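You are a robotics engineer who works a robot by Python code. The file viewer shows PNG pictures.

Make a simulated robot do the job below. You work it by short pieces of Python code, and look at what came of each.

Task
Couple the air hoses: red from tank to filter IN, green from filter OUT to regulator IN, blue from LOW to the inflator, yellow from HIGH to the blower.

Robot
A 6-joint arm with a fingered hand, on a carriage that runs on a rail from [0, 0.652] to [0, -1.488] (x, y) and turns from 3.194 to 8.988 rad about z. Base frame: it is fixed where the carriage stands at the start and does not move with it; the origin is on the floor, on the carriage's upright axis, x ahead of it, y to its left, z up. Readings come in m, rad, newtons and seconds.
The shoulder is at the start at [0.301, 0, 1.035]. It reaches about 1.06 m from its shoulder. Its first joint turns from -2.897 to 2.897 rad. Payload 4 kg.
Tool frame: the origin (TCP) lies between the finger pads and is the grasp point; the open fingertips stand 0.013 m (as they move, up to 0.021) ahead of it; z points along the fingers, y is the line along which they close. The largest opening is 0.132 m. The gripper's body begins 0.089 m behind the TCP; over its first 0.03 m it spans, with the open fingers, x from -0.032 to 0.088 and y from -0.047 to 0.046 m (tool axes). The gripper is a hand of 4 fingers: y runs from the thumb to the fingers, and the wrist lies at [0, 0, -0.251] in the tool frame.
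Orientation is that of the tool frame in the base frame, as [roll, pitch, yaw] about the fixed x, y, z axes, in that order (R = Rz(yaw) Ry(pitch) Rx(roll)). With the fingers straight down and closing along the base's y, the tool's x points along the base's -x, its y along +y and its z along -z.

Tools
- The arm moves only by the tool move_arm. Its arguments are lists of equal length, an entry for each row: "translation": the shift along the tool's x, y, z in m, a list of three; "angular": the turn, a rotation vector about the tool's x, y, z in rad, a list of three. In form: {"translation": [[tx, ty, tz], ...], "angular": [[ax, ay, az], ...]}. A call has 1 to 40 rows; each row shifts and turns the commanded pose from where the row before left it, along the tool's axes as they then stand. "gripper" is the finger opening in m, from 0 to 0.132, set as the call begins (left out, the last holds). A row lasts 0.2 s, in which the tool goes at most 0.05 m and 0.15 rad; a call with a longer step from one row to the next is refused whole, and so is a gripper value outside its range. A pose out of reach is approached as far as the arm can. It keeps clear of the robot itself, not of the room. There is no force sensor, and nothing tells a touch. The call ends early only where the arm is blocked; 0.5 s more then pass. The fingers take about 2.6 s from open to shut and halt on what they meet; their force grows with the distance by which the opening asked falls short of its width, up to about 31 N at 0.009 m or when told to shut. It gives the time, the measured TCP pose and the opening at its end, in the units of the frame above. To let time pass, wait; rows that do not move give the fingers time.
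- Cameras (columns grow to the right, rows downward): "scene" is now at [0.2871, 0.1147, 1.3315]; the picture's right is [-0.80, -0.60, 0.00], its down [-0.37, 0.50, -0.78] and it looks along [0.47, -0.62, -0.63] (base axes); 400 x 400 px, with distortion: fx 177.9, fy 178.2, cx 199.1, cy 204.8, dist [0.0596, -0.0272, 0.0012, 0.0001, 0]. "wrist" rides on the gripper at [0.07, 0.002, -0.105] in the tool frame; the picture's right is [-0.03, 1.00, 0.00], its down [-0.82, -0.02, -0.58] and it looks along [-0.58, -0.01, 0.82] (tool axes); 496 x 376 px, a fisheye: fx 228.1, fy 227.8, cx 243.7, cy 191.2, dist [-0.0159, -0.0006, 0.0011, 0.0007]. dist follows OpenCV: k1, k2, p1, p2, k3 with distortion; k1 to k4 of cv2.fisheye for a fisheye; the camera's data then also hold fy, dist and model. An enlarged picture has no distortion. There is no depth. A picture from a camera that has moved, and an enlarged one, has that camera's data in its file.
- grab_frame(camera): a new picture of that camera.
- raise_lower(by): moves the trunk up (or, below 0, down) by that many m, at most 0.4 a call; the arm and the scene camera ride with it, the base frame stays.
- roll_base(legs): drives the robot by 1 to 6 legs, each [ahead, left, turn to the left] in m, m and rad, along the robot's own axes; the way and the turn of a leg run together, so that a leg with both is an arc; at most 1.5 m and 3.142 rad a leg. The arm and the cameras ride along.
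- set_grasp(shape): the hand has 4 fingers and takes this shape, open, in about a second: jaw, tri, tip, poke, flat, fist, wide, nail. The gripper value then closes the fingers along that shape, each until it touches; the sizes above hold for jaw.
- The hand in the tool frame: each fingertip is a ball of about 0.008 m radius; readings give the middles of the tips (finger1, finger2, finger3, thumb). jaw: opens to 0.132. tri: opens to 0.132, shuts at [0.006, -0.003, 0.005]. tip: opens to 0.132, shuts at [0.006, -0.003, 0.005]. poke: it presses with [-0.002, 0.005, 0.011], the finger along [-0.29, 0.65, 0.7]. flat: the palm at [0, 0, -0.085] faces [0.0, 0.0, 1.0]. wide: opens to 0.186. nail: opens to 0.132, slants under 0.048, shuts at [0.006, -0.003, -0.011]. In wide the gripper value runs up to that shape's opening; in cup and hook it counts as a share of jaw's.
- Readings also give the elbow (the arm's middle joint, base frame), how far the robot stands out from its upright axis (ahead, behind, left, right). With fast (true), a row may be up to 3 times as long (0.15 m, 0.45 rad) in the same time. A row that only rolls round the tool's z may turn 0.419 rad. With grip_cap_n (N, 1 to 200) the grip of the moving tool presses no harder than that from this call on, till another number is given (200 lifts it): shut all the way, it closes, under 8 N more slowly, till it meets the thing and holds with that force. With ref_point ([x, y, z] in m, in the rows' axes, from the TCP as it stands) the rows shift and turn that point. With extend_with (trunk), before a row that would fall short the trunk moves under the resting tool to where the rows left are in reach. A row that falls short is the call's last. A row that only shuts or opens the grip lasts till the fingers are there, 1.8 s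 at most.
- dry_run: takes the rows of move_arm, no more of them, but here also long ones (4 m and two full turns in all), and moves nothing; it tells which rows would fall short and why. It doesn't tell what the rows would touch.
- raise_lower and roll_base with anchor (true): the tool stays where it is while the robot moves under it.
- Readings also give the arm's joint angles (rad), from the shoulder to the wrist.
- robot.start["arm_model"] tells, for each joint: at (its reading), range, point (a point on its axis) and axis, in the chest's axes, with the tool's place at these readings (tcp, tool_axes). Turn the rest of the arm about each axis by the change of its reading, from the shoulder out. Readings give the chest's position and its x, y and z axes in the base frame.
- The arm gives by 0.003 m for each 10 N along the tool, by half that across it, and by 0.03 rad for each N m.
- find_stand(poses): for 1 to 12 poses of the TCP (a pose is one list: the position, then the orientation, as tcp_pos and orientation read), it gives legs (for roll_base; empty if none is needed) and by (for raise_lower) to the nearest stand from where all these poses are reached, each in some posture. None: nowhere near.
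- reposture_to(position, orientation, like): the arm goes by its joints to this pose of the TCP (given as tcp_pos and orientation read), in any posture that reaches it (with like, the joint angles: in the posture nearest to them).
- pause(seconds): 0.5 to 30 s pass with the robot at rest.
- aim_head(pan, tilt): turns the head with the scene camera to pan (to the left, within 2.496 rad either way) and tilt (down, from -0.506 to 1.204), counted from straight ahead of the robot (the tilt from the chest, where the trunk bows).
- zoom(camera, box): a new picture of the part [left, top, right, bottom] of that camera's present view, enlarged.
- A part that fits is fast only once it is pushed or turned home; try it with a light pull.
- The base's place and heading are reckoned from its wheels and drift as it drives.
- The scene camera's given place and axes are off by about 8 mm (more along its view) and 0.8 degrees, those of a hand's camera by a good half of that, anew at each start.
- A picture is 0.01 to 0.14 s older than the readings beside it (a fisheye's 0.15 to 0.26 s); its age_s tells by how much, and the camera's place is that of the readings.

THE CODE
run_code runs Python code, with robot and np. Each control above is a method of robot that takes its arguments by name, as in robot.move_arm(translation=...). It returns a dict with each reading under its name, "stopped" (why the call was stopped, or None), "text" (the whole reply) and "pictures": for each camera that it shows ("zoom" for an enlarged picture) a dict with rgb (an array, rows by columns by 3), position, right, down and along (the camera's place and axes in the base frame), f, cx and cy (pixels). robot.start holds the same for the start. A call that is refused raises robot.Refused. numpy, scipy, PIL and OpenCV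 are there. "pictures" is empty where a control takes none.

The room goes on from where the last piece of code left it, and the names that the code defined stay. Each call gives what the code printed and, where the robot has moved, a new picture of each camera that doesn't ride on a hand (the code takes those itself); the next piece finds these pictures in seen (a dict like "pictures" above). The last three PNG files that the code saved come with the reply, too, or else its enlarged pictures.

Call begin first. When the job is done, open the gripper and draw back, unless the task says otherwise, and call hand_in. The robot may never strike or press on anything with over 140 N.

Request:
begin()

```text
The code runs in /workdir/runs/start0.
clock: 0.0
tcp_pos: [0.1606, -0.3371, 1.2408]
orientation: [-3.141, 0.002, 3.141]
finger_gap: 0.1318
shape: jaw
fingertips: [[0.0185, 0.0745, 0.0052], [-0.0184, 0.0743, 0.0051], [-0.0182, -0.0746, 0.0048], [0.0185, -0.0742, 0.005]]
joint angles: [1.963, -0.12, 0.0, 1.714, 0.0, 1.548, 2.749]
elbow: [0.3028, 0.0108, 1.4617]
trunk travel left (down, up): [-0.35, 0.278]
robot x, y, heading: [0.001, 0.0003, -0.001]
stands out: [0.401, 0.3, 0.882, 1.718]
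chest position: [0.3015, 0.0001, 1.0349]
chest axes: [[1.0, 0.0, 0.0], [0.0, 1.0, 0.0], [0.0, 0.0, 1.0]]
head pan, tilt: [-0.929, 0.675]
at 0 s; pictures: scene
```

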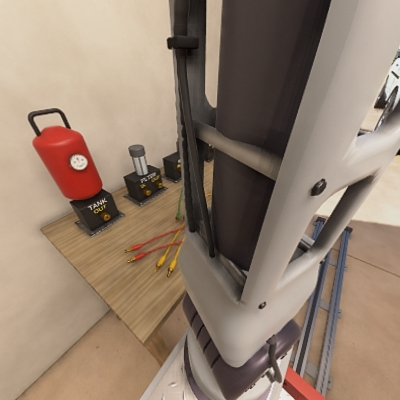

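```python
import pprint
s=robot.start
for k,v in s.items():
    if k!='pictures': print(k, v)
print({k:{a:b for a,b in p.items() if a!='rgb'} for k,p in s['pictures'].items()})
r=robot.grab_frame(camera='wrist')
print(r['text'])
from PIL import Image
p=r['pictures']['wrist']
print({a:b for a,b in p.items() if a!='rgb'})
Image.fromarray(p['rgb']).save('w.png')
import os; print(os.listdir('.'))
```

```text
stopped None
text clock: 0.0
tcp_pos: [0.1606, -0.3371, 1.2408]
orientation: [-3.141, 0.002, 3.141]
finger_gap: 0.1318
shape: jaw
fingertips: [[0.0185, 0.0745, 0.0052], [-0.0184, 0.0743, 0.0051], [-0.0182, -0.0746, 0.0048], [0.0185, -0.0742, 0.005]]
joint angles: [1.963, -0.12, 0.0, 1.714, 0.0, 1.548, 2.749]
elbow: [0.3028, 0.0108, 1.4617]
trunk travel left (down, up): [-0.35, 0.278]
robot x, y, heading: [0.001, 0.0003, -0.001]
stands out: [0.401, 0.3, 0.882, 1.718]
chest position: [0.3015, 0.0001, 1.0349]
chest axes: [[1.0, 0.0, 0.0], [0.0, 1.0, 0.0], [0.0, 0.0, 1.0]]
head pan, tilt: [-0.929, 0.675]
clock 0.0
tcp_pos [0.1606, -0.3371, 1.2408]
orientation [-3.141, 0.002, 3.141]
finger_gap 0.1318
shape jaw
fingertips [[0.0185, 0.0745, 0.0052], [-0.0184, 0.0743, 0.0051], [-0.0182, -0.0746, 0.0048], [0.0185, -0.0742, 0.005]]
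joint angles [1.963, -0.12, 0.0, 1.714, 0.0, 1.548, 2.749]
elbow [0.3028, 0.0108, 1.4617]
trunk travel left (down, up) [-0.35, 0.278]
robot x, y, heading [0.001, 0.0003, -0.001]
stands out [0.401, 0.3, 0.882, 1.718]
chest position [0.3015, 0.0001, 1.0349]
chest axes [[1.0, 0.0, 0.0], [0.0, 1.0, 0.0], [0.0, 0.0, 1.0]]
head pan, tilt [-0.929, 0.675]
arm_model {'at': [1.9635, -0.1206, 0.0, 1.71444, 0.0, 1.54793, 2.74872], 'range': [[-2.86234, 2.86234], [-1.46608, 2.05949], [0.0, 0.0], [0.03491, 2.56563], [-2.86234, 2.86234], [-2.00713, 2.00713], [-3.00197, 3.00197]], 'point': [[0.0, 0.0, -0.1625], [0.0, 0.0, 0.0], [0.0059, 0.0141, 0.1263], [0.0043, 0.0104, 0.4257], [-0.0421, -0.1016, 0.463], [-0.1399, -0.3377, 0.4571], [-0.1399, -0.3377, 0.3871]], 'axis': [[0.0, 0.0, -1.0], [0.9239, -0.3827, 0.0], [0.0, 0.0, 0.0], [0.9239, -0.3827, 0.0], [-0.3826, -0.9236, -0.023], [0.9239, -0.3827, 0.0], [0.0, 0.0001, -1.0]], 'slides': [False, False, False, False, False, False, False], 'tcp': [-0.1399, -0.3377, 0.2058], 'tool_axes': [[-1.0, -0.0001, 0.0], [-0.0001, 1.0, 0.0001], [0.0, 0.0001, -1.0]]}
{'scene': {'position': array([0.2871, 0.1147, 1.3315]), 'right': array([-0.8008, -0.5989,  0.    ]), 'down': array([-0.3747,  0.5011, -0.7801]), 'along': array([ 0.4672, -0.6247, -0.6257]), 'f': 177.9, 'cx': 199.1, 'cy': 204.8, 'fy': 178.2, 'dist': array([ 0.0596, -0.0272,  0.0012,  0.0001,  0.    ]), 'model': 'radial', 'age_s': 0.108}, 'wrist': {'position': array([ 0.092 , -0.335 ,  1.3459]), 'right': array([2.450e-02, 9.997e-01, 7.000e-04]), 'down': array([ 0.8154, -0.0204,  0.5786]), 'along': array([ 0.5784, -0.0136, -0.8156]), 'f': 228.1, 'cx': 243.7, 'cy': 191.2, 'fy': 227.8, 'dist': array([-0.0159, -0.0006,  0.0011,  0.0007]), 'model': 'fisheye', 'age_s': 0.245}}
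taken
{'position': array([ 0.092 , -0.335 ,  1.3459]), 'right': array([2.450e-02, 9.997e-01, 7.000e-04]), 'down': array([ 0.8154, -0.0204,  0.5786]), 'along': array([ 0.5784, -0.0136, -0.8156]), 'f': 228.1, 'cx': 243.7, 'cy': 191.2, 'fy': 227.8, 'dist': array([-0.0159, -0.0006,  0.0011,  0.0007]), 'model': 'fisheye', 'age_s': 0.245}
['now.json', '.link', '.new', '.mark', 'w.png', '.shown', 'printed.txt', 'pics']
at 0 s; pictures: w.png
```

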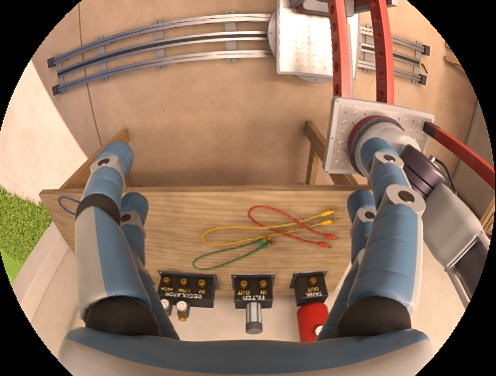

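```python
import cv2
def save(p,name,rot=False,scale=1):
    im=p['rgb'] if isinstance(p,dict) else p
    if rot: im=im[::-1,::-1]
    if scale!=1: im=cv2.resize(np.ascontiguousarray(im),None,fx=scale,fy=scale,interpolation=cv2.INTER_CUBIC)
    Image.fromarray(np.ascontiguousarray(im)).save(name)
z1=robot.zoom(camera='wrist',box=[150,180,350,350])['pictures']['zoom']
print({a:b for a,b in z1.items() if a!='rgb'}, z1['rgb'].shape)
save(z1,'z1.png',True)
z2=robot.zoom(camera='wrist',box=[30,160,200,330])['pictures']['zoom']
save(z2,'z2.png',True)
z3=robot.zoom(camera='scene',box=[20,100,220,300])['pictures']['zoom']
save(z3,'z3.png')
print(z3['rgb'].shape)
```

```text
{'position': array([ 0.092 , -0.335 ,  1.3459]), 'right': array([2.450e-02, 9.997e-01, 7.000e-04]), 'down': array([ 0.8154, -0.0204,  0.5786]), 'along': array([ 0.5784, -0.0136, -0.8156]), 'f': 423.2, 'cx': 229.2, 'cy': 59.7, 'age_s': 0.245} (496, 496, 3)
(400, 400, 3)
at 0 s; pictures: z1.png, z2.png, z3.png
```

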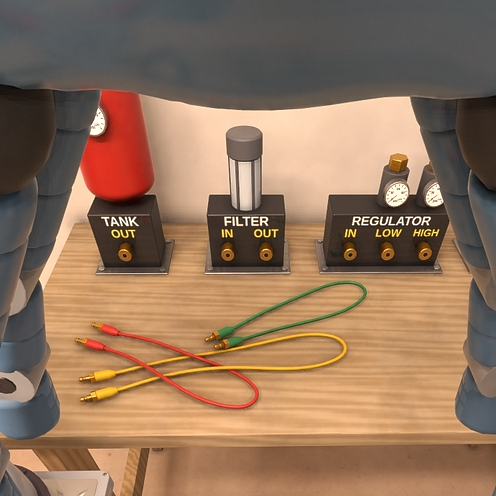

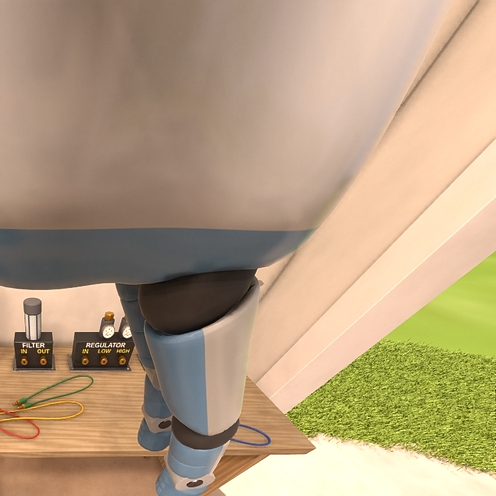

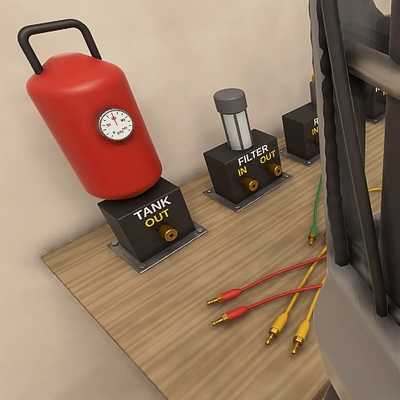

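```python
from scipy.spatial.transform import Rotation as Rot
def ray(p,u,v):
    f=p['f']; fy=p.get('fy',f)
    K=np.array([[f,0,p['cx']],[0,fy,p['cy']],[0,0,1.]])
    m=p.get('model')
    if m=='fisheye':
        x=(u-p['cx'])/f; y=(v-p['cy'])/fy
        td=np.hypot(x,y); t=td; k=p['dist']
        for _ in range(20):
            t=td/(1+k[0]*t**2+k[1]*t**4+k[2]*t**6+k[3]*t**8)
        d=np.array([x/max(td,1e-9)*np.sin(t),y/max(td,1e-9)*np.sin(t),np.cos(t)])
    elif m=='radial':
        q=cv2.undistortPoints(np.array([[[u,v]]],float),K,np.array(p['dist'],float))[0,0]
        d=np.array([q[0],q[1],1.])
    else:
        d=np.array([(u-p['cx'])/f,(v-p['cy'])/fy,1.])
    w=d[0]*np.array(p['right'])+d[1]*np.array(p['down'])+d[2]*np.array(p['along'])
    return np.array(p['position'],float), w/np.linalg.norm(w)
def proj(p,X):
    X=np.atleast_2d(X)-p['position']
    c=np.stack([X@p['right'],X@p['down'],X@p['along']],1)
    f=p['f']; fy=p.get('fy',f); m=p.get('model')
    if m=='fisheye':
        r=np.hypot(c[:,0],c[:,1]); t=np.arctan2(r,c[:,2]); k=p['dist']
        td=t*(1+k[0]*t**2+k[1]*t**4+k[2]*t**6+k[3]*t**8)
        o=np.stack([f*td*c[:,0]/r+p['cx'],fy*td*c[:,1]/r+p['cy']],1)
    elif m=='radial':
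        K=np.array([[f,0,p['cx']],[0,fy,p['cy']],[0,0,1.]])
        o=cv2.projectPoints(c,np.zeros(3),np.zeros(3),K,np.array(p['dist'],float))[0][:,0]
    else:
        o=np.stack([f*c[:,0]/c[:,2]+p['cx'],fy*c[:,1]/c[:,2]+p['cy']],1)
    return o if len(o)>1 else o[0]
def tri(rays):
    A=np.zeros((3,3)); b=np.zeros(3)
    for o,d in rays:
        M=np.eye(3)-np.outer(d,d); A+=M; b+=M@o
    X=np.linalg.solve(A,b)
    return X,[round(float(np.linalg.norm(np.cross(X-o,d))),4) for o,d in rays]
def onz(p,u,v,z):
    o,d=ray(p,u,v); return o+d*(z-o[2])/d[2]
def onx(p,u,v,x):
    o,d=ray(p,u,v); return o+d*(x-o[0])/d[0]
np.set_printoptions(precision=4,suppress=True,linewidth=160)
def fl(u,v): return (495-u,495-v)
for n,a,b in [('tank',(125,255),(172,235)),('fin',(228,255),(253,186)),('fout',(266,255),(278,172)),('red1',(93,325),(208,303)),('red2',(77,339),(213,322)),('y1',(80,379),(267,344)),('y2',(80,400),(294,353)),('corner',(76,223),(41,258))]:
    print(n,tri([ray(z1,*fl(*a)),ray(z3,*b)]))
```

```text
tank (array([ 0.8596, -0.0788,  0.8752]), [0.0028, 0.0028])
fin (array([ 0.8669, -0.2788,  0.8693]), [0.0012, 0.0012])
fout (array([ 0.8663, -0.3537,  0.8681]), [0.0016, 0.0016])
red1 (array([ 0.7056, -0.0364,  0.836 ]), [0.0006, 0.0006])
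red2 (array([ 0.6657, -0.018 ,  0.8392]), [0.0004, 0.0004])
y1 (array([ 0.5714, -0.0438,  0.8371]), [0.001, 0.001])
y2 (array([ 0.5259, -0.0557,  0.8402]), [0.0005, 0.0005])
corner (array([1.0767, 0.0866, 0.8211]), [0.0064, 0.0064])
at 0 s; pictures: none, as the robot has not moved
```

```python
ST={'r':robot.start}
def upd(r):
    if 'tcp_pos' in r: ST['r']=r
    return r
def pose():
    r=ST['r']; return np.array(r['tcp_pos'],float), Rot.from_euler('xyz',r['orientation']).as_matrix()
def brief(r=None):
    r=r or ST['r']
    print('t',r['clock'],'pos',r['tcp_pos'],'ori',r['orientation'],'gap',r['finger_gap'],'q',r['joint angles'],'stopped',r['stopped'])
def rows_for(wps,step=0.04,astep=0.12,start=None):
    p,R=start or pose()
    T=[];A=[]
    for (p1,R1) in wps:
        p1=np.array(p1,float); R1=R if R1 is None else R1
        rv=Rot.from_matrix(R.T@R1).as_rotvec()
        n=int(max(1,np.ceil(np.linalg.norm(p1-p)/step-1e-6),np.ceil(np.linalg.norm(rv)/astep-1e-6)))
        d=(p1-p)/n; Rc=R.copy()
        for i in range(n):
            T.append((Rc.T@d).tolist()); A.append((rv/n).tolist())
            Rc=Rc@Rot.from_rotvec(rv/n).as_matrix()
        p,R=p1,R1
    return T,A
def go(wps,step=0.04,astep=0.12,quiet=False,**kw):
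    T,A=rows_for(wps,step,astep)
    for i in range(0,len(T),40):
        r=upd(robot.move_arm(translation=T[i:i+40],angular=A[i:i+40],**kw))
        if r['stopped']: 
            print('STOPPED',r['text']); break
    if not quiet: brief(r)
    return r
def goto(p,R=None,**kw): return go([(p,R)],**kw)
def dry(wps,start=None):
    T,A=rows_for(wps,step=0.15,astep=0.4,start=start)
    r=robot.dry_run(translation=T[:40],angular=A[:40]); print(r['text']); return r
R0=np.diag([-1.,1,-1])
def Rz(a): return Rot.from_euler('z',a).as_matrix()
def Ry(a): return Rot.from_euler('y',a).as_matrix()
def Rx(a): return Rot.from_euler('x',a).as_matrix()
def wrist():
    return robot.grab_frame(camera='wrist')['pictures']['wrist']
def zoom(cam,box):
    return robot.zoom(camera=cam,box=[int(round(b)) for b in box])['pictures']['zoom']
dry([((0.42,-0.5,1.24),R0)])
r=goto((0.42,-0.55,1.24),R0)
print(r['text'])
w1=wrist(); save(w1,'w.png',True,2)
```

```text
would fall short: row 2, 3 (row 2: joint 6 at its end (1 is at the shoulder); short by 0.093 m and 0.017 rad; another posture of the arm reaches the last pose; with extend_with the robot looks for a place from which the rows are in reach)
fingertips at the last pose, as now bent (base frame): [[0.402, -0.426, 1.234], [0.438, -0.426, 1.234], [0.438, -0.574, 1.234], [0.402, -0.574, 1.234]]
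t 1.1 pos [0.2522, -0.4089, 1.2395] ori [3.138, 0.003, -3.133] gap 0.1318 q [1.695, -0.007, 0.0, 1.6, 0.003, 1.552, 3.009] stopped None
clock: 1.1
tcp_pos: [0.2522, -0.4089, 1.2395]
orientation: [3.138, 0.003, -3.133]
finger_gap: 0.1318
shape: jaw
fingertips: [[0.0185, 0.0745, 0.0052], [-0.0184, 0.0743, 0.0051], [-0.0182, -0.0746, 0.0048], [0.0185, -0.0742, 0.005]]
joint angles: [1.695, -0.007, 0.0, 1.6, 0.003, 1.552, 3.009]
elbow: [0.2964, -0.0369, 1.4597]
out of reach, approached as far as the arm can: row 4 (row 4: joint 6 at its end (1 is at the shoulder); short by 0.035 m and 0.0 rad)
joints allow a turn about the tool's z of: [0.0, -5.934]
trunk travel left (down, up): [-0.35, 0.278]
robot x, y, heading: [0.001, 0.0003, -0.001]
stands out: [0.401, 0.3, 0.882, 1.718]
chest position: [0.3015, 0.0001, 1.0349]
chest axes: [[1.0, 0.0, 0.0], [0.0, 1.0, 0.0], [0.0, 0.0, 1.0]]
head pan, tilt: [-0.929, 0.675]
at 1 s; pictures: scene, w.png
```

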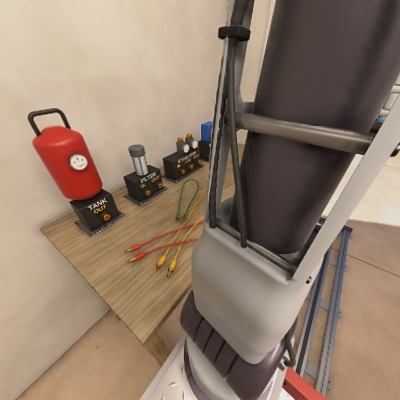

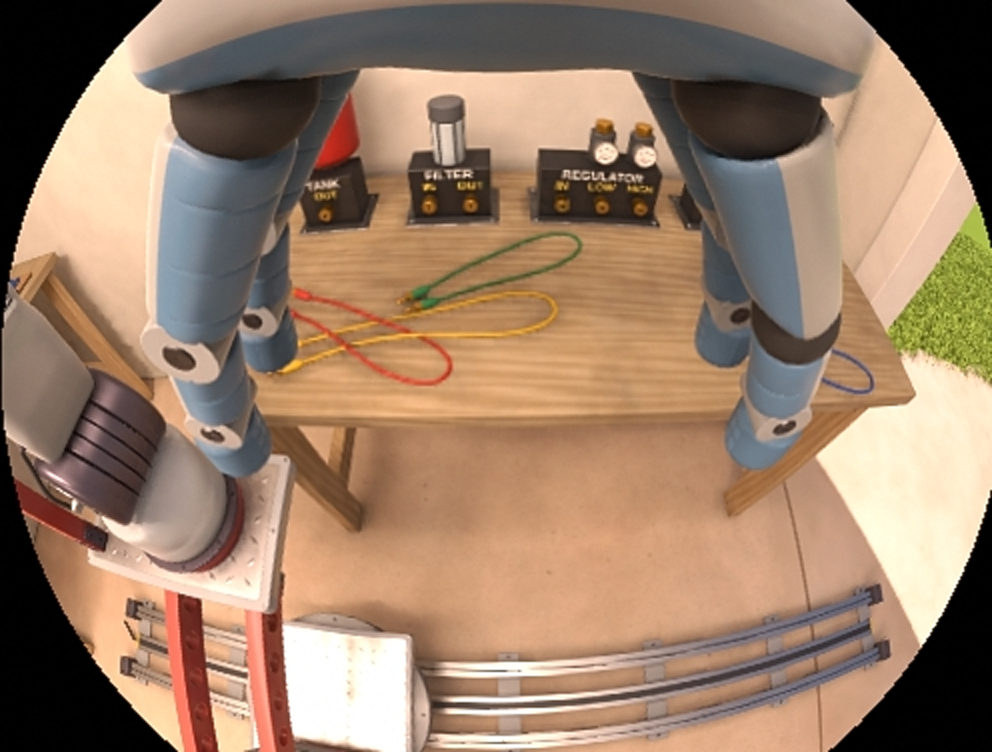

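```python
r=upd(robot.move_arm(translation=[[0,0,0]]*10,angular=[[0,0,-0.4]]*10)); brief()
p,R=pose()
print(Rot.from_matrix(R.T@R0).as_rotvec())
dry([((0.45,-0.35,1.24),R),((0.5,-0.35,1.2),R0)])
```

```text
t 3.6 pos [0.2489, -0.4094, 1.2418] ori [3.142, -0.003, 0.866] gap 0.1318 q [1.698, -0.007, 0.0, 1.597, 0.002, 1.555, -0.993] stopped None
[ 0.0032 -0.002  -2.2756]
every row is in reach
fingertips at the last pose, as now bent (base frame): [[0.483, -0.277, 1.193], [0.519, -0.277, 1.193], [0.518, -0.425, 1.194], [0.482, -0.425, 1.194]]
at 4 s; pictures: scene
```

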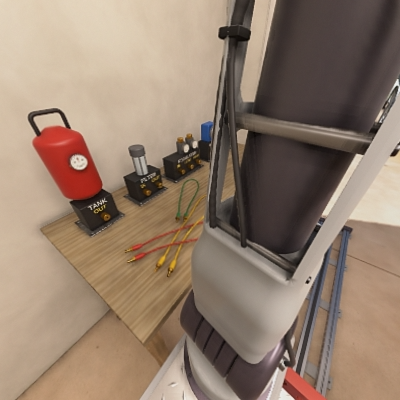

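```python
p,R=pose()
go([((0.45,-0.35,1.24),R),((0.55,-0.35,1.15),R0)])
w2=wrist(); save(w2,'w2.png',True,2)
go([((0.58,-0.72,1.15),R0)])
w3=wrist(); save(w3,'w3.png',True,2)
```

```text
t 9.0 pos [0.5509, -0.3517, 1.1489] ori [-3.139, -0.001, -3.138] gap 0.1318 q [0.951, 0.04, 0.0, 1.789, -0.002, 1.314, -2.525] stopped None
t 11.5 pos [0.5731, -0.6626, 1.1501] ori [-3.136, 0.0, 3.14] gap 0.1318 q [1.18, 1.0, 0.0, 0.208, -0.002, 1.929, -2.751] stopped None
at 11 s; pictures: scene, w2.png, w3.png
```

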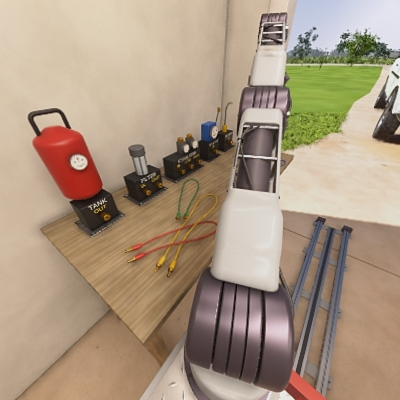

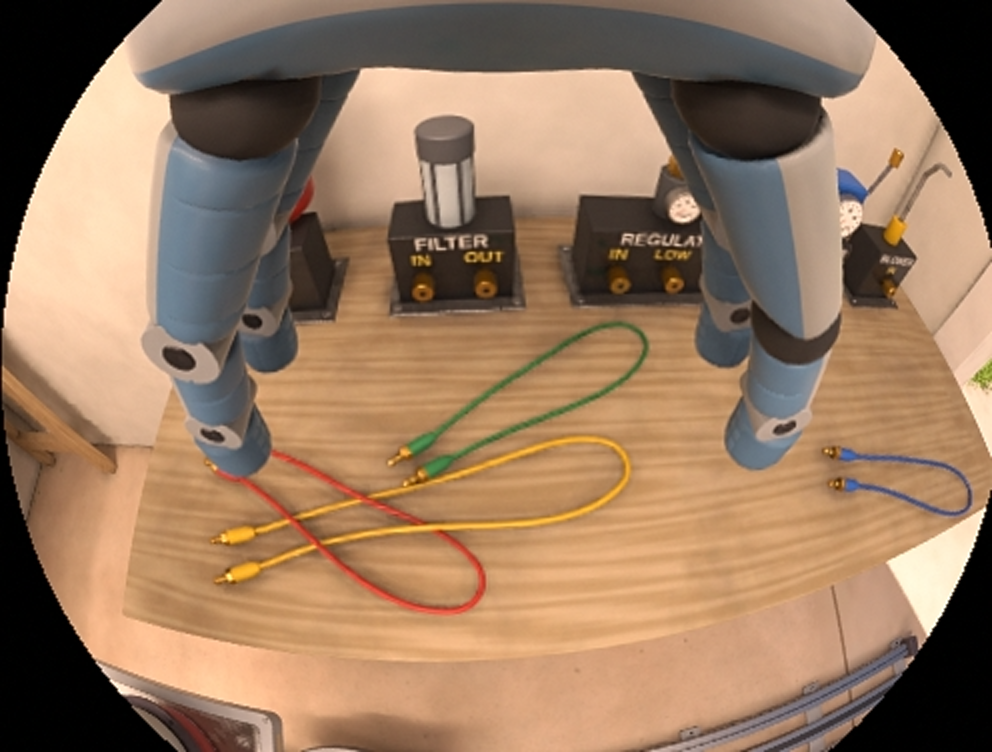

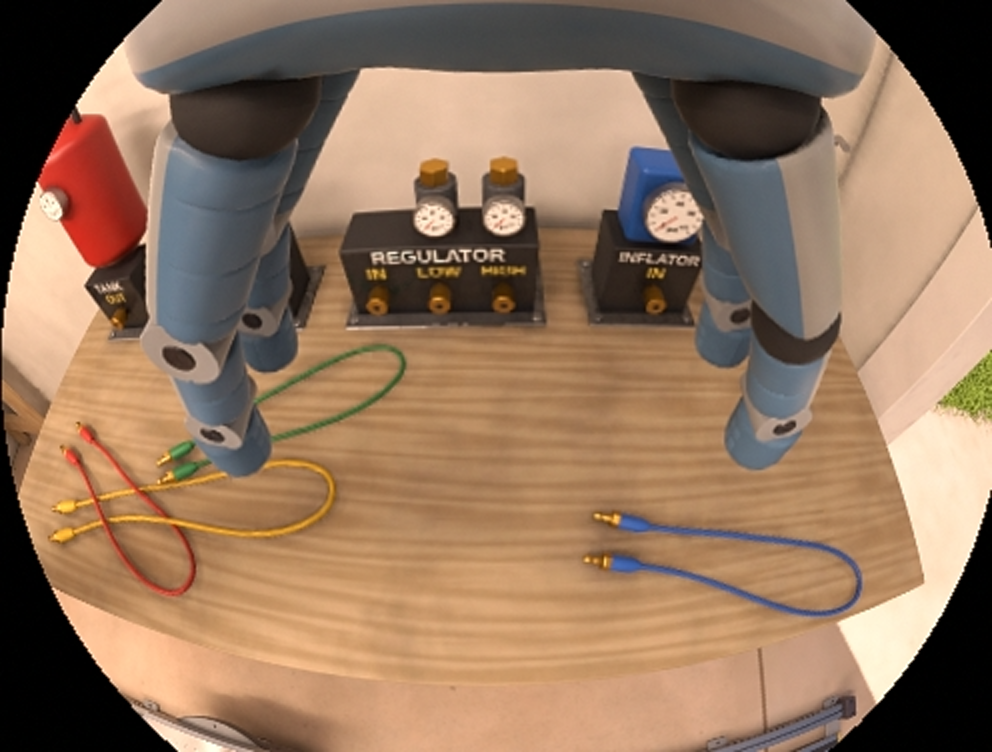

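```python
def zb(u0,v0,u1,v1,s=2):
    # box in the rotated, s-times enlarged wrist picture
    return [496-u1/s,376-v1/s,496-u0/s,376-v0/s]
za=zoom('wrist',zb(560,470,700,610)); save(za,'z1.png',True,2)
zc=zoom('wrist',zb(340,170,550,380)); save(zc,'z2.png',True,2)
zd=zoom('scene',[150,90,260,200]); save(zd,'z3.png',False,2)
```

```text
at 11 s; pictures: z1.png, z2.png, z3.png
```

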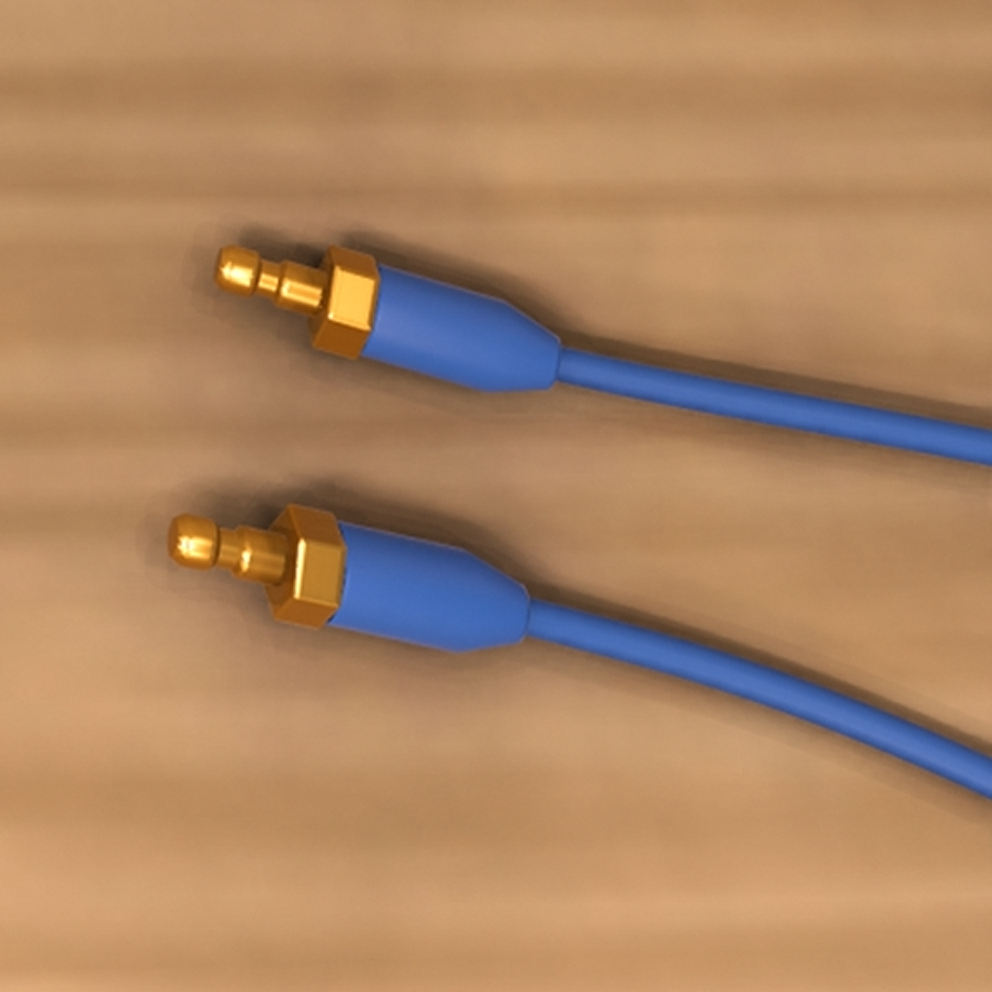

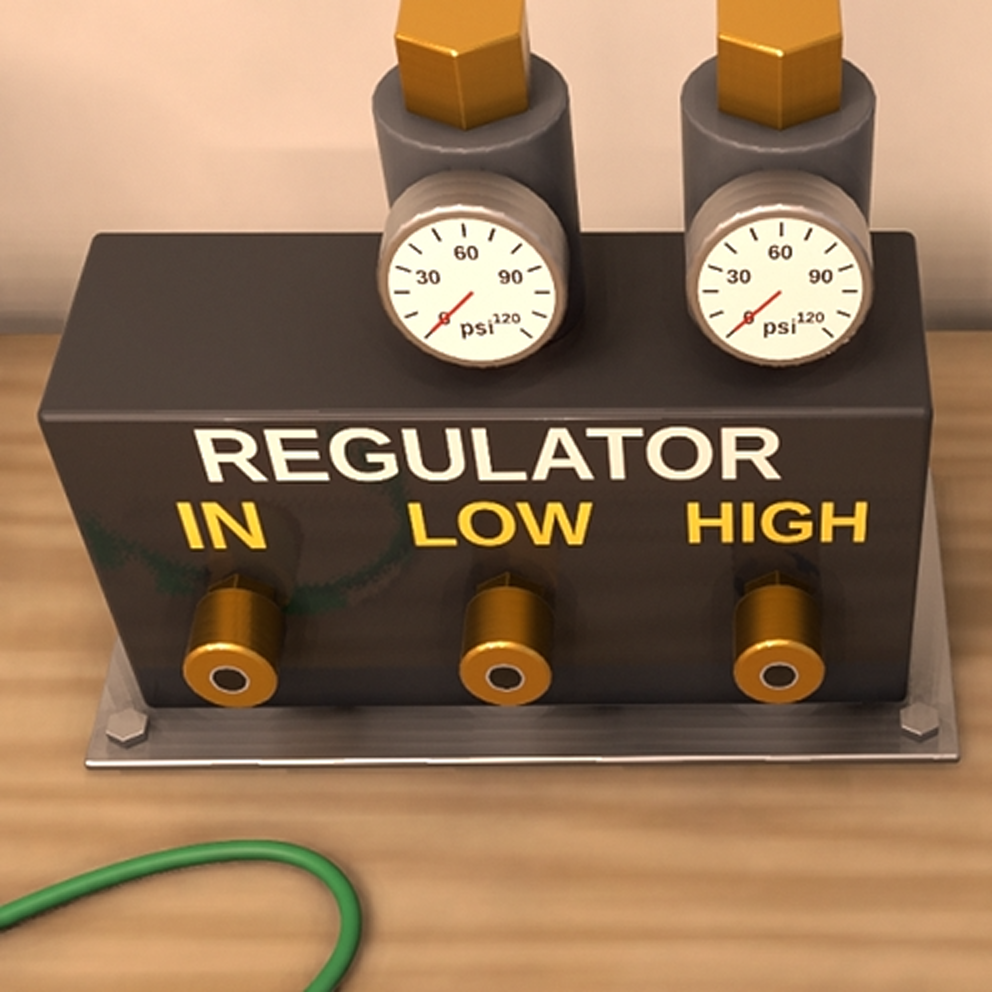

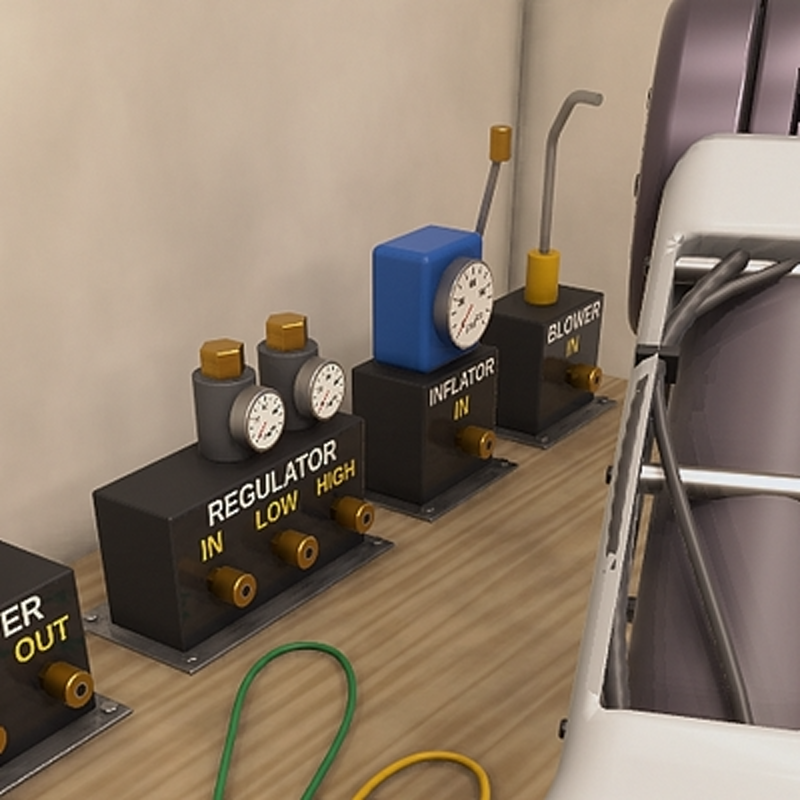

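```python
def zp(u,v,s=2,n=496): return (n-0.5-(u+0.5)/s, n-0.5-(v+0.5)/s)
pts={'tip':(215,267),'hexf':(322,296),'hexb':(375,309),'cylend':(492,345),'end':(560,365),'c1':(440,282),'c2':(425,374)}
P={k:onz(za,*zp(*v),0.837) for k,v in pts.items()}
for k in P: print(k,P[k],np.linalg.norm(P[k]-P['tip']))
print(np.linalg.norm(P['c1']-P['c2']))
goto((0.56,-0.25,1.1),R0)
ims=[]
for sh in ['jaw','tri','tip','nail']:
    upd(robot.set_grasp(shape=sh))
    for g in [0.045,0.018]:
        r=upd(robot.move_arm(translation=[[0,0,0]],angular=[[0,0,0]],gripper=g))
        r=upd(robot.pause(seconds=0.6))
        print(sh,g,r['finger_gap'],r['fingertips'])
    ims.append(wrist()['rgb'][::-1,::-1])
save(np.vstack([np.hstack(ims[:2]),np.hstack(ims[2:])]),'w.png')
```

```text
tip [ 0.6253 -0.7485  0.837 ] 0.0
hexf [ 0.62   -0.7659  0.837 ] 0.018170470737495927
hexb [ 0.6176 -0.7744  0.837 ] 0.027056181350080363
cylend [ 0.6112 -0.7929  0.837 ] 0.04659075014672807
end [ 0.6077 -0.8036  0.837 ] 0.05778798418348838
c1 [ 0.6218 -0.7863  0.837 ] 0.03794828561740191
c2 [ 0.6069 -0.7808  0.837 ] 0.03719272568184622
0.01589182387715323
t 14.5 pos [0.5599, -0.2505, 1.0992] ori [-3.141, 0.0, 3.141] gap 0.1318 q [0.764, -0.096, 0.0, 2.072, 0.0, 1.164, -2.334] stopped None
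jaw 0.045 0.0445 [[0.0186, 0.0298, 0.0057], [-0.0174, 0.0298, 0.0049], [-0.0185, -0.0307, 0.0048], [0.0173, -0.0296, 0.0045]]
jaw 0.018 0.0181 [[0.0186, 0.016, 0.0051], [-0.0183, 0.0161, 0.0047], [-0.0182, -0.0155, 0.0046], [0.0182, -0.0171, 0.0052]]
tri 0.045 0.0447 [[0.0181, 0.0302, 0.0053], [-0.0174, 0.03, 0.0048], [-0.0176, -0.0309, 0.0053], [0.0172, -0.0311, 0.0056]]
tri 0.018 0.0164 [[0.0182, 0.0168, 0.006], [-0.0182, 0.0177, 0.0065], [-0.0178, -0.0175, 0.0063], [0.0177, -0.0167, 0.0055]]
tip 0.045 0.0444 [[0.0177, 0.0302, 0.0051], [-0.0177, 0.0302, 0.0048], [-0.0185, -0.0299, 0.0058], [0.0177, -0.0306, 0.0053]]
tip 0.018 0.0169 [[0.0174, 0.0173, 0.0047], [-0.0175, 0.0169, 0.0049], [-0.0183, -0.0171, 0.0048], [0.018, -0.0172, 0.0049]]
nail 0.045 0.0439 [[0.0186, 0.0296, -0.0099], [-0.0177, 0.0299, -0.0098], [-0.0184, -0.0302, -0.0093], [0.0183, -0.0308, -0.0107]]
nail 0.018 0.0171 [[0.0179, 0.0164, -0.011], [-0.0184, 0.0169, -0.0111], [-0.0181, -0.0163, -0.01], [0.0185, -0.0172, -0.0104]]
at 38 s; pictures: scene, w.png
```

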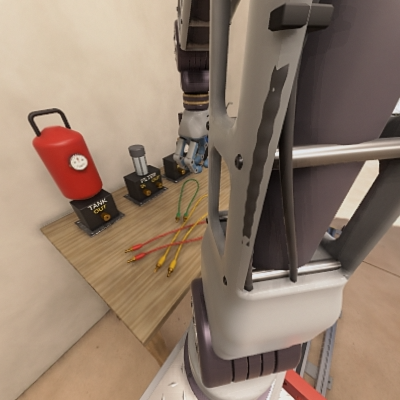

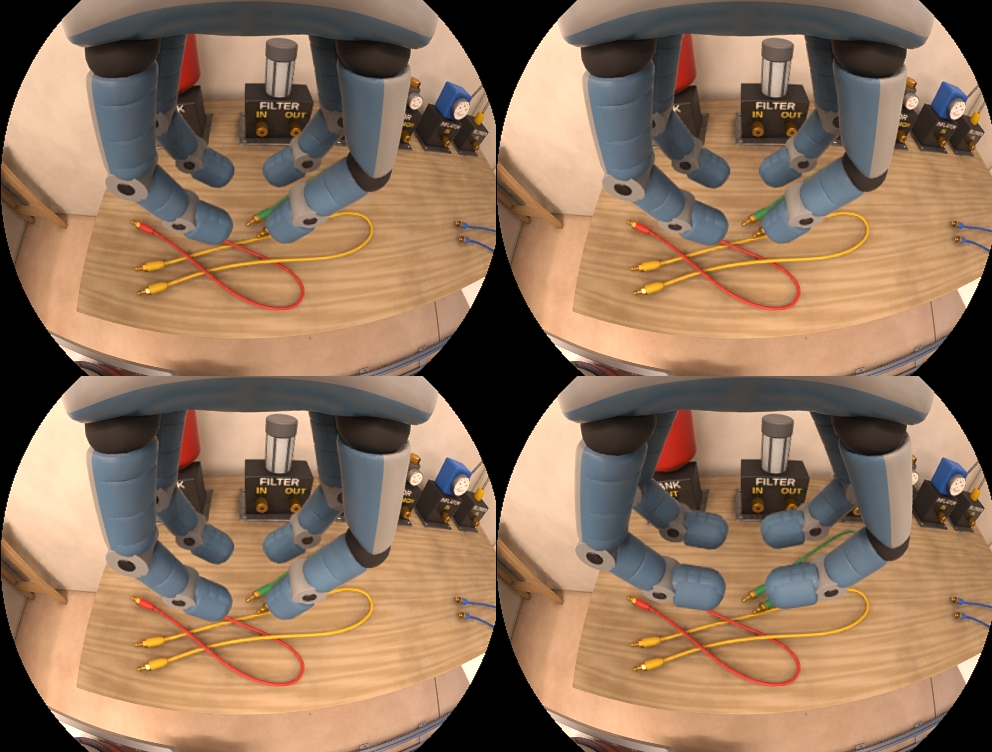

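```python
upd(robot.set_grasp(shape='jaw'))
def settle(t=0.5): return upd(robot.pause(seconds=t))
def zoom_at(cam,p,X,half=None,size=None):
    uv=proj(p,X)
    if half is None:
        half=size/np.linalg.norm(np.array(X)-p['position'])*p['f']
    H,W=p['rgb'].shape[:2]
    b=[max(0,uv[0]-half),max(0,uv[1]-half),min(W,uv[0]+half),min(H,uv[1]+half)]
    z=zoom(cam,b); z['tcp']=pose(); return z
def rectify(p,C,e1,e2,half,res):
    n=int(round(half/res)); g=np.arange(-n,n+1)*res
    a,b=np.meshgrid(g,g)
    X=np.array(C)+a.reshape(-1,1)*np.array(e1)+b.reshape(-1,1)*np.array(e2)
    uv=proj(p,X).reshape(2*n+1,2*n+1,2).astype(np.float32)
    return cv2.remap(p['rgb'],uv[...,0],uv[...,1],cv2.INTER_CUBIC)
SK={'tank':np.array([0.862,-0.079,0.872]),'fin':np.array([0.865,-0.279,0.87]),'fout':np.array([0.865,-0.354,0.87])}
goto((0.68,-0.30,0.98),R0,gripper=0.132); settle()
w=wrist(); save(w,'w.png',True,2)
zs={k:zoom_at('wrist',w,SK[k],half=40) for k in ['fin','fout']}
save(np.hstack([zs[k]['rgb'][::-1,::-1] for k in zs]),'z1.png')
save(np.hstack([rectify(zs[k],SK[k],(0,-1,0),(0,0,-1),0.025,0.0001) for k in zs]),'z2.png')
```

```text
t 40.1 pos [0.6816, -0.3, 0.9823] ori [-3.14, -0.001, 3.142] gap 0.1318 q [0.668, 0.295, 0.0, 1.925, 0.0, 0.922, -2.238] stopped None
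at 41 s; pictures: scene, w.png, z1.png, z2.png
```

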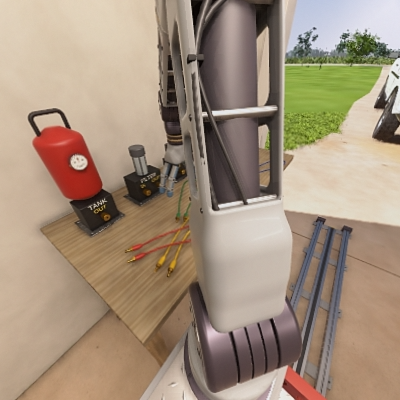

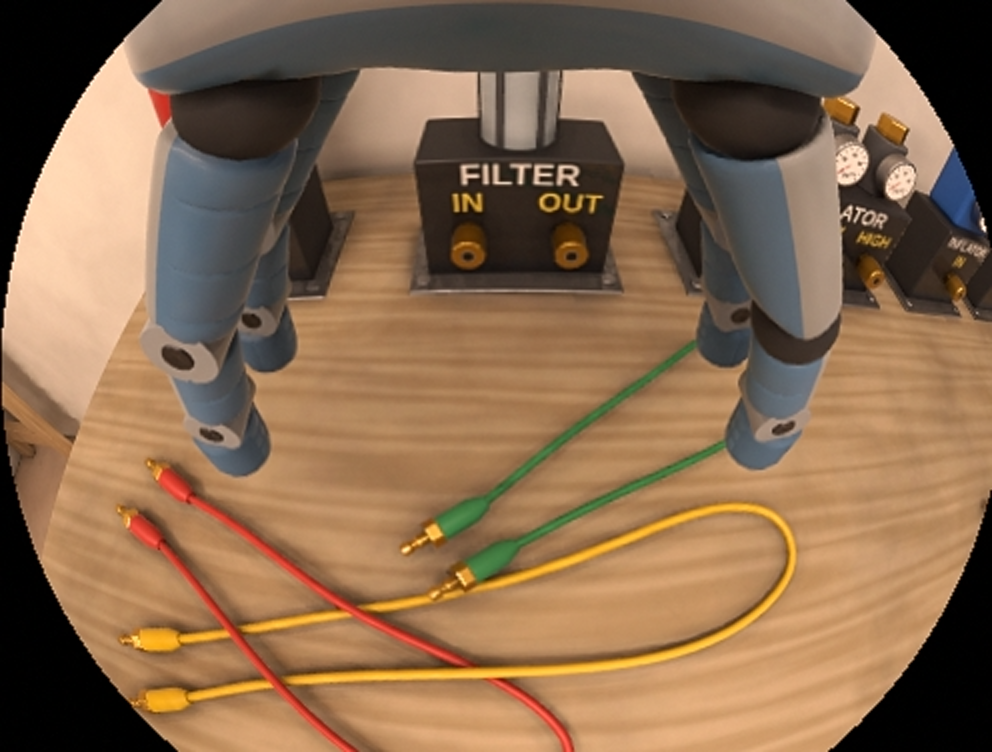

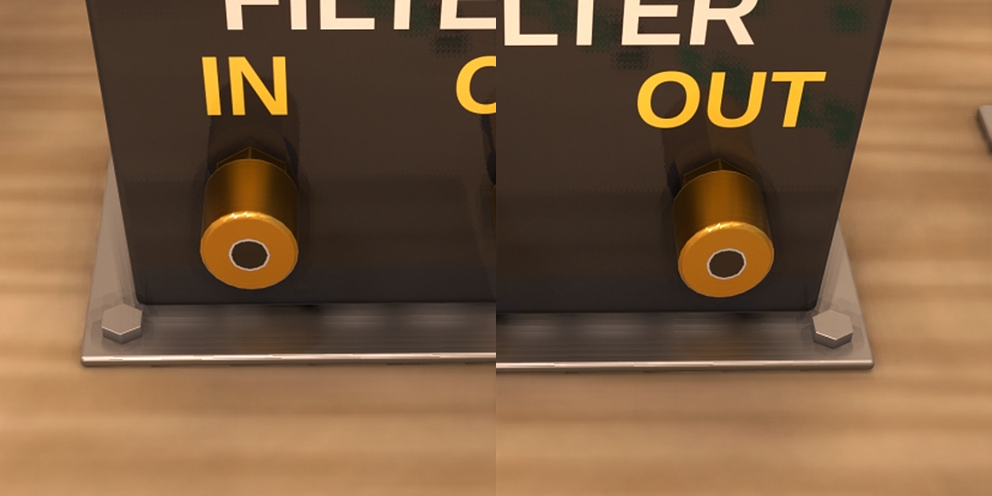

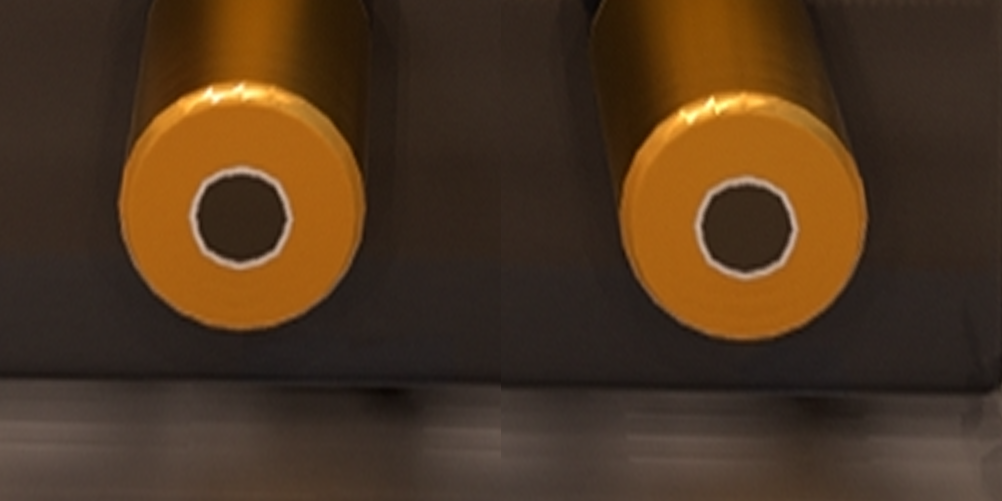

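```python
za=zoom('wrist',zb(200,520,520,750)); save(za,'z1.png',True,2)
za=zoom('wrist',zb(380,470,550,640)); save(za,'z2.png',True,2)
za=zoom('wrist',zb(420,620,540,740)); save(za,'z3.png',True,1)
```

```text
at 41 s; pictures: z1.png, z2.png, z3.png
```

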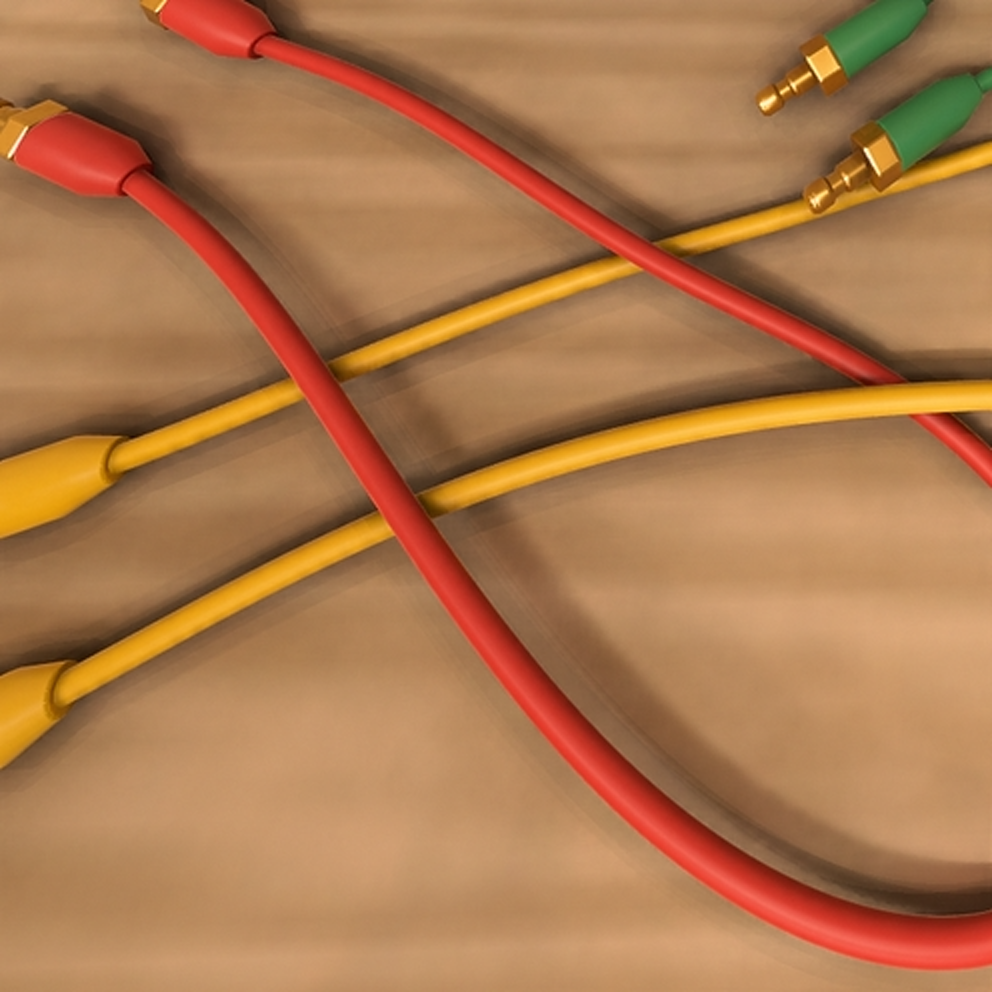

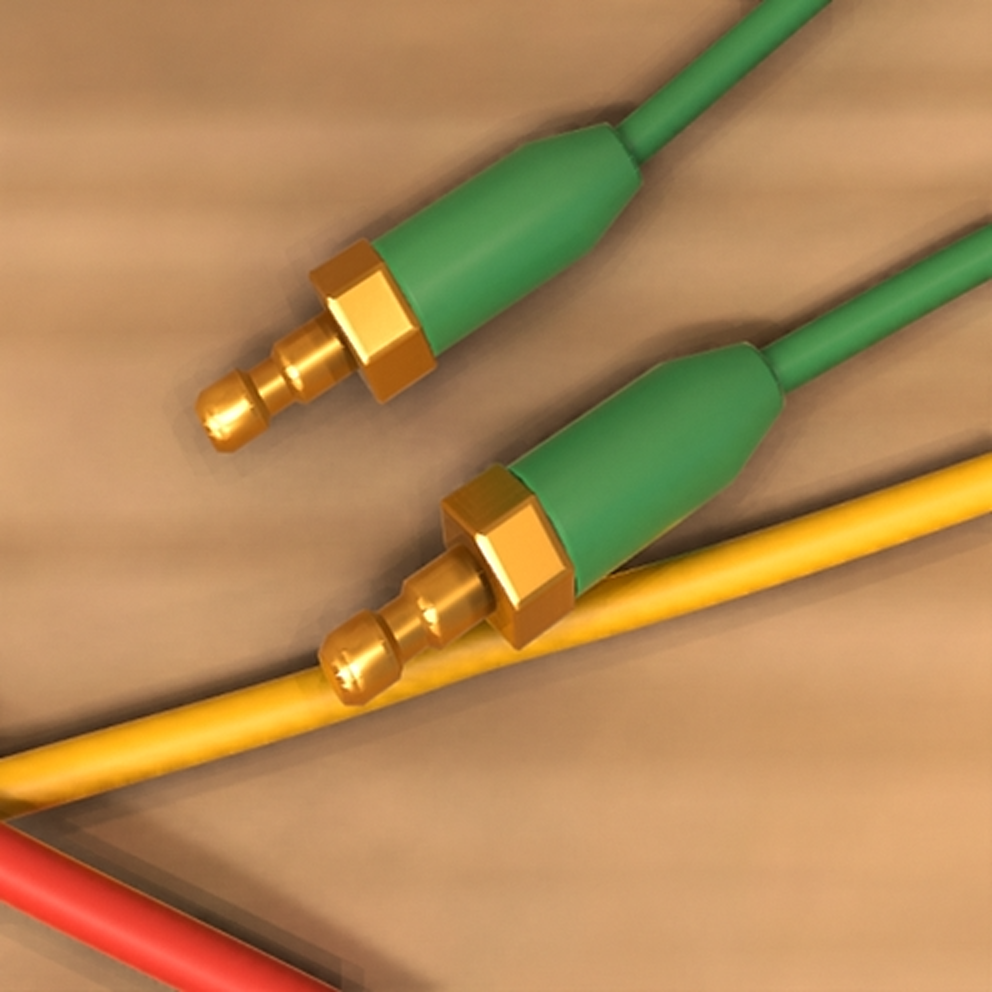

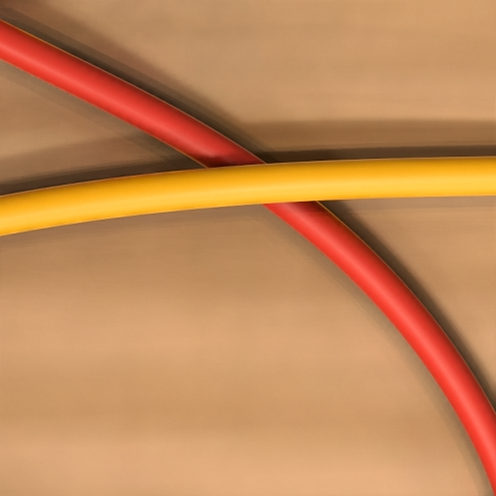

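```python
from scipy import ndimage, optimize
def find_hole(z,C,half=0.03,res=0.0001,show=None):
    im=rectify(z,C,(0,-1,0),(0,0,-1),half,res).astype(np.float32)
    n=im.shape[0]//2
    red=im[...,0]
    best=None
    for sc in [0.92,1.0,1.08]:
        m=int(0.0105*sc/res); yy,xx=np.mgrid[-m:m+1,-m:m+1]; rr=np.hypot(xx,yy)*res/sc
        k=np.zeros_like(rr,dtype=np.float32); a=rr<0.0042; b=(rr>0.0052)&(rr<0.0100)
        k[a]=-1/a.sum(); k[b]=1/b.sum()
        s=cv2.filter2D(red-0.5*im[...,2],-1,k,borderType=cv2.BORDER_REPLICATE)
        j=np.unravel_index(s.argmax(),s.shape)
        if best is None or s[j]>best[0]: best=(s[j],j)
    cy,cx=best[1]; cx=float(cx); cy=float(cy)
    g=ndimage.gaussian_filter(red,1.0)
    for it in range(3):
        th=np.linspace(0,2*np.pi,120,endpoint=False); rs=np.arange(0.003,0.0062,0.00002)/res
        pr=ndimage.map_coordinates(g,[cy+np.outer(np.sin(th),rs),cx+np.outer(np.cos(th),rs)],order=1)
        d=ndimage.gaussian_filter1d(pr,5,axis=1,order=1)
        r=rs[d.argmax(1)]
        px=cx+r*np.cos(th); py=cy+r*np.sin(th)
        f=optimize.least_squares(lambda q:np.hypot(px-q[0],py-q[1])-q[2],[cx,cy,r.mean()],loss='soft_l1',f_scale=1.0)
        cx,cy,rad=f.x
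    X=np.array(C)+(cx-n)*res*np.array([0,-1,0])+(cy-n)*res*np.array([0,0,-1])
    rms=np.sqrt(np.mean(f.fun**2))*res
    if show is not None:
        o=np.clip(im,0,255).astype(np.uint8).copy(); cv2.circle(o,(int(cx),int(cy)),int(rad),(0,255,0),1); show.append(cv2.resize(o,(200,200),interpolation=cv2.INTER_AREA))
    return proj(z,X),rad*res,rms,float(best[0])
OBS=[]
def obs_sockets(names,show=None,half=0.03):
    settle(); w=wrist(); out=[]
    for k in names:
        z=zoom_at('wrist',w,SK[k],half=40)
        uv,rad,rms,sc=find_hole(z,SK[k],show=show,half=half)
        z2={a:b for a,b in z.items() if a!='rgb'}
        o=dict(name=k,z=z2,uv=uv,rad=rad,rms=rms,score=sc,tcp=pose(),C=SK[k].copy(),q=ST['r']['joint angles'])
        print(' ',k,uv,round(rad*1000,2),round(rms*1000,3),round(sc,1))
        out.append(o)
    return w,out
sh=[]
w,o=obs_sockets(['fin','fout'],sh); OBS+=o
for p,R in [((0.74,-0.315,0.90),R0),((0.66,-0.315,0.90),R0),((0.70,-0.22,0.92),Rz(-0.6)@R0),((0.70,-0.40,0.92),Rz(0.5)@R0),((0.72,-0.315,0.92),Ry(-0.4)@R0)]:
    goto(p,R)
    w,o=obs_sockets(['fin','fout'],sh); OBS+=o
save(np.vstack([np.hstack(sh[0::2]),np.hstack(sh[1::2])]),'z1.png')
```

```text
fin [246.08   239.9759] 4.46 0.06 118.8
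  fout [265.0462 230.9069] 4.47 0.061 108.2
t 42.2 pos [0.7414, -0.3152, 0.9007] ori [3.141, 0.0, -3.141] gap 0.1318 q [0.62, 0.515, 0.0, 1.826, 0.0, 0.799, -2.189] stopped None
  fin [225.5897 229.2342] 4.46 0.062 134.6
  fout [266.9033 226.193 ] 4.48 0.06 122.9
t 43.6 pos [0.6594, -0.3138, 0.8996] ori [3.141, 0.003, 3.14] gap 0.1318 q [0.721, 0.4, 0.0, 2.035, 0.005, 0.702, -2.293] stopped None
  fin [228.1378 214.4922] 4.46 0.061 125.3
  fout [263.8437 216.1772] 4.46 0.06 137.9
t 45.6 pos [0.7, -0.2193, 0.9199] ori [-3.14, -0.006, 2.543] gap 0.1318 q [0.503, 0.33, 0.0, 2.077, -0.002, 0.738, -1.471] stopped None
  fin [231.3073 220.5196] 4.45 0.064 128.1
  fout [253.2129 221.2359] 4.45 0.061 136.2
t 48.4 pos [0.6987, -0.4002, 0.9202] ori [-3.138, 0.005, -2.641] gap 0.1318 q [0.791, 0.529, 0.0, 1.737, 0.007, 0.873, -2.868] stopped None
  fin [227.7746 221.4266] 4.47 0.055 110.6
  fout [255.5171 218.8095] 4.49 0.058 139.9
t 50.6 pos [0.7192, -0.3159, 0.919] ori [3.141, 0.398, -3.141] gap 0.1318 q [0.775, 0.353, 0.0, 2.114, 0.646, 0.469, -2.897] stopped None
  fin [237.4832 241.1452] 4.48 0.059 127.9
  fout [259.9885 239.4097] 4.48 0.06 152.8
at 51 s; pictures: scene, z1.png
```

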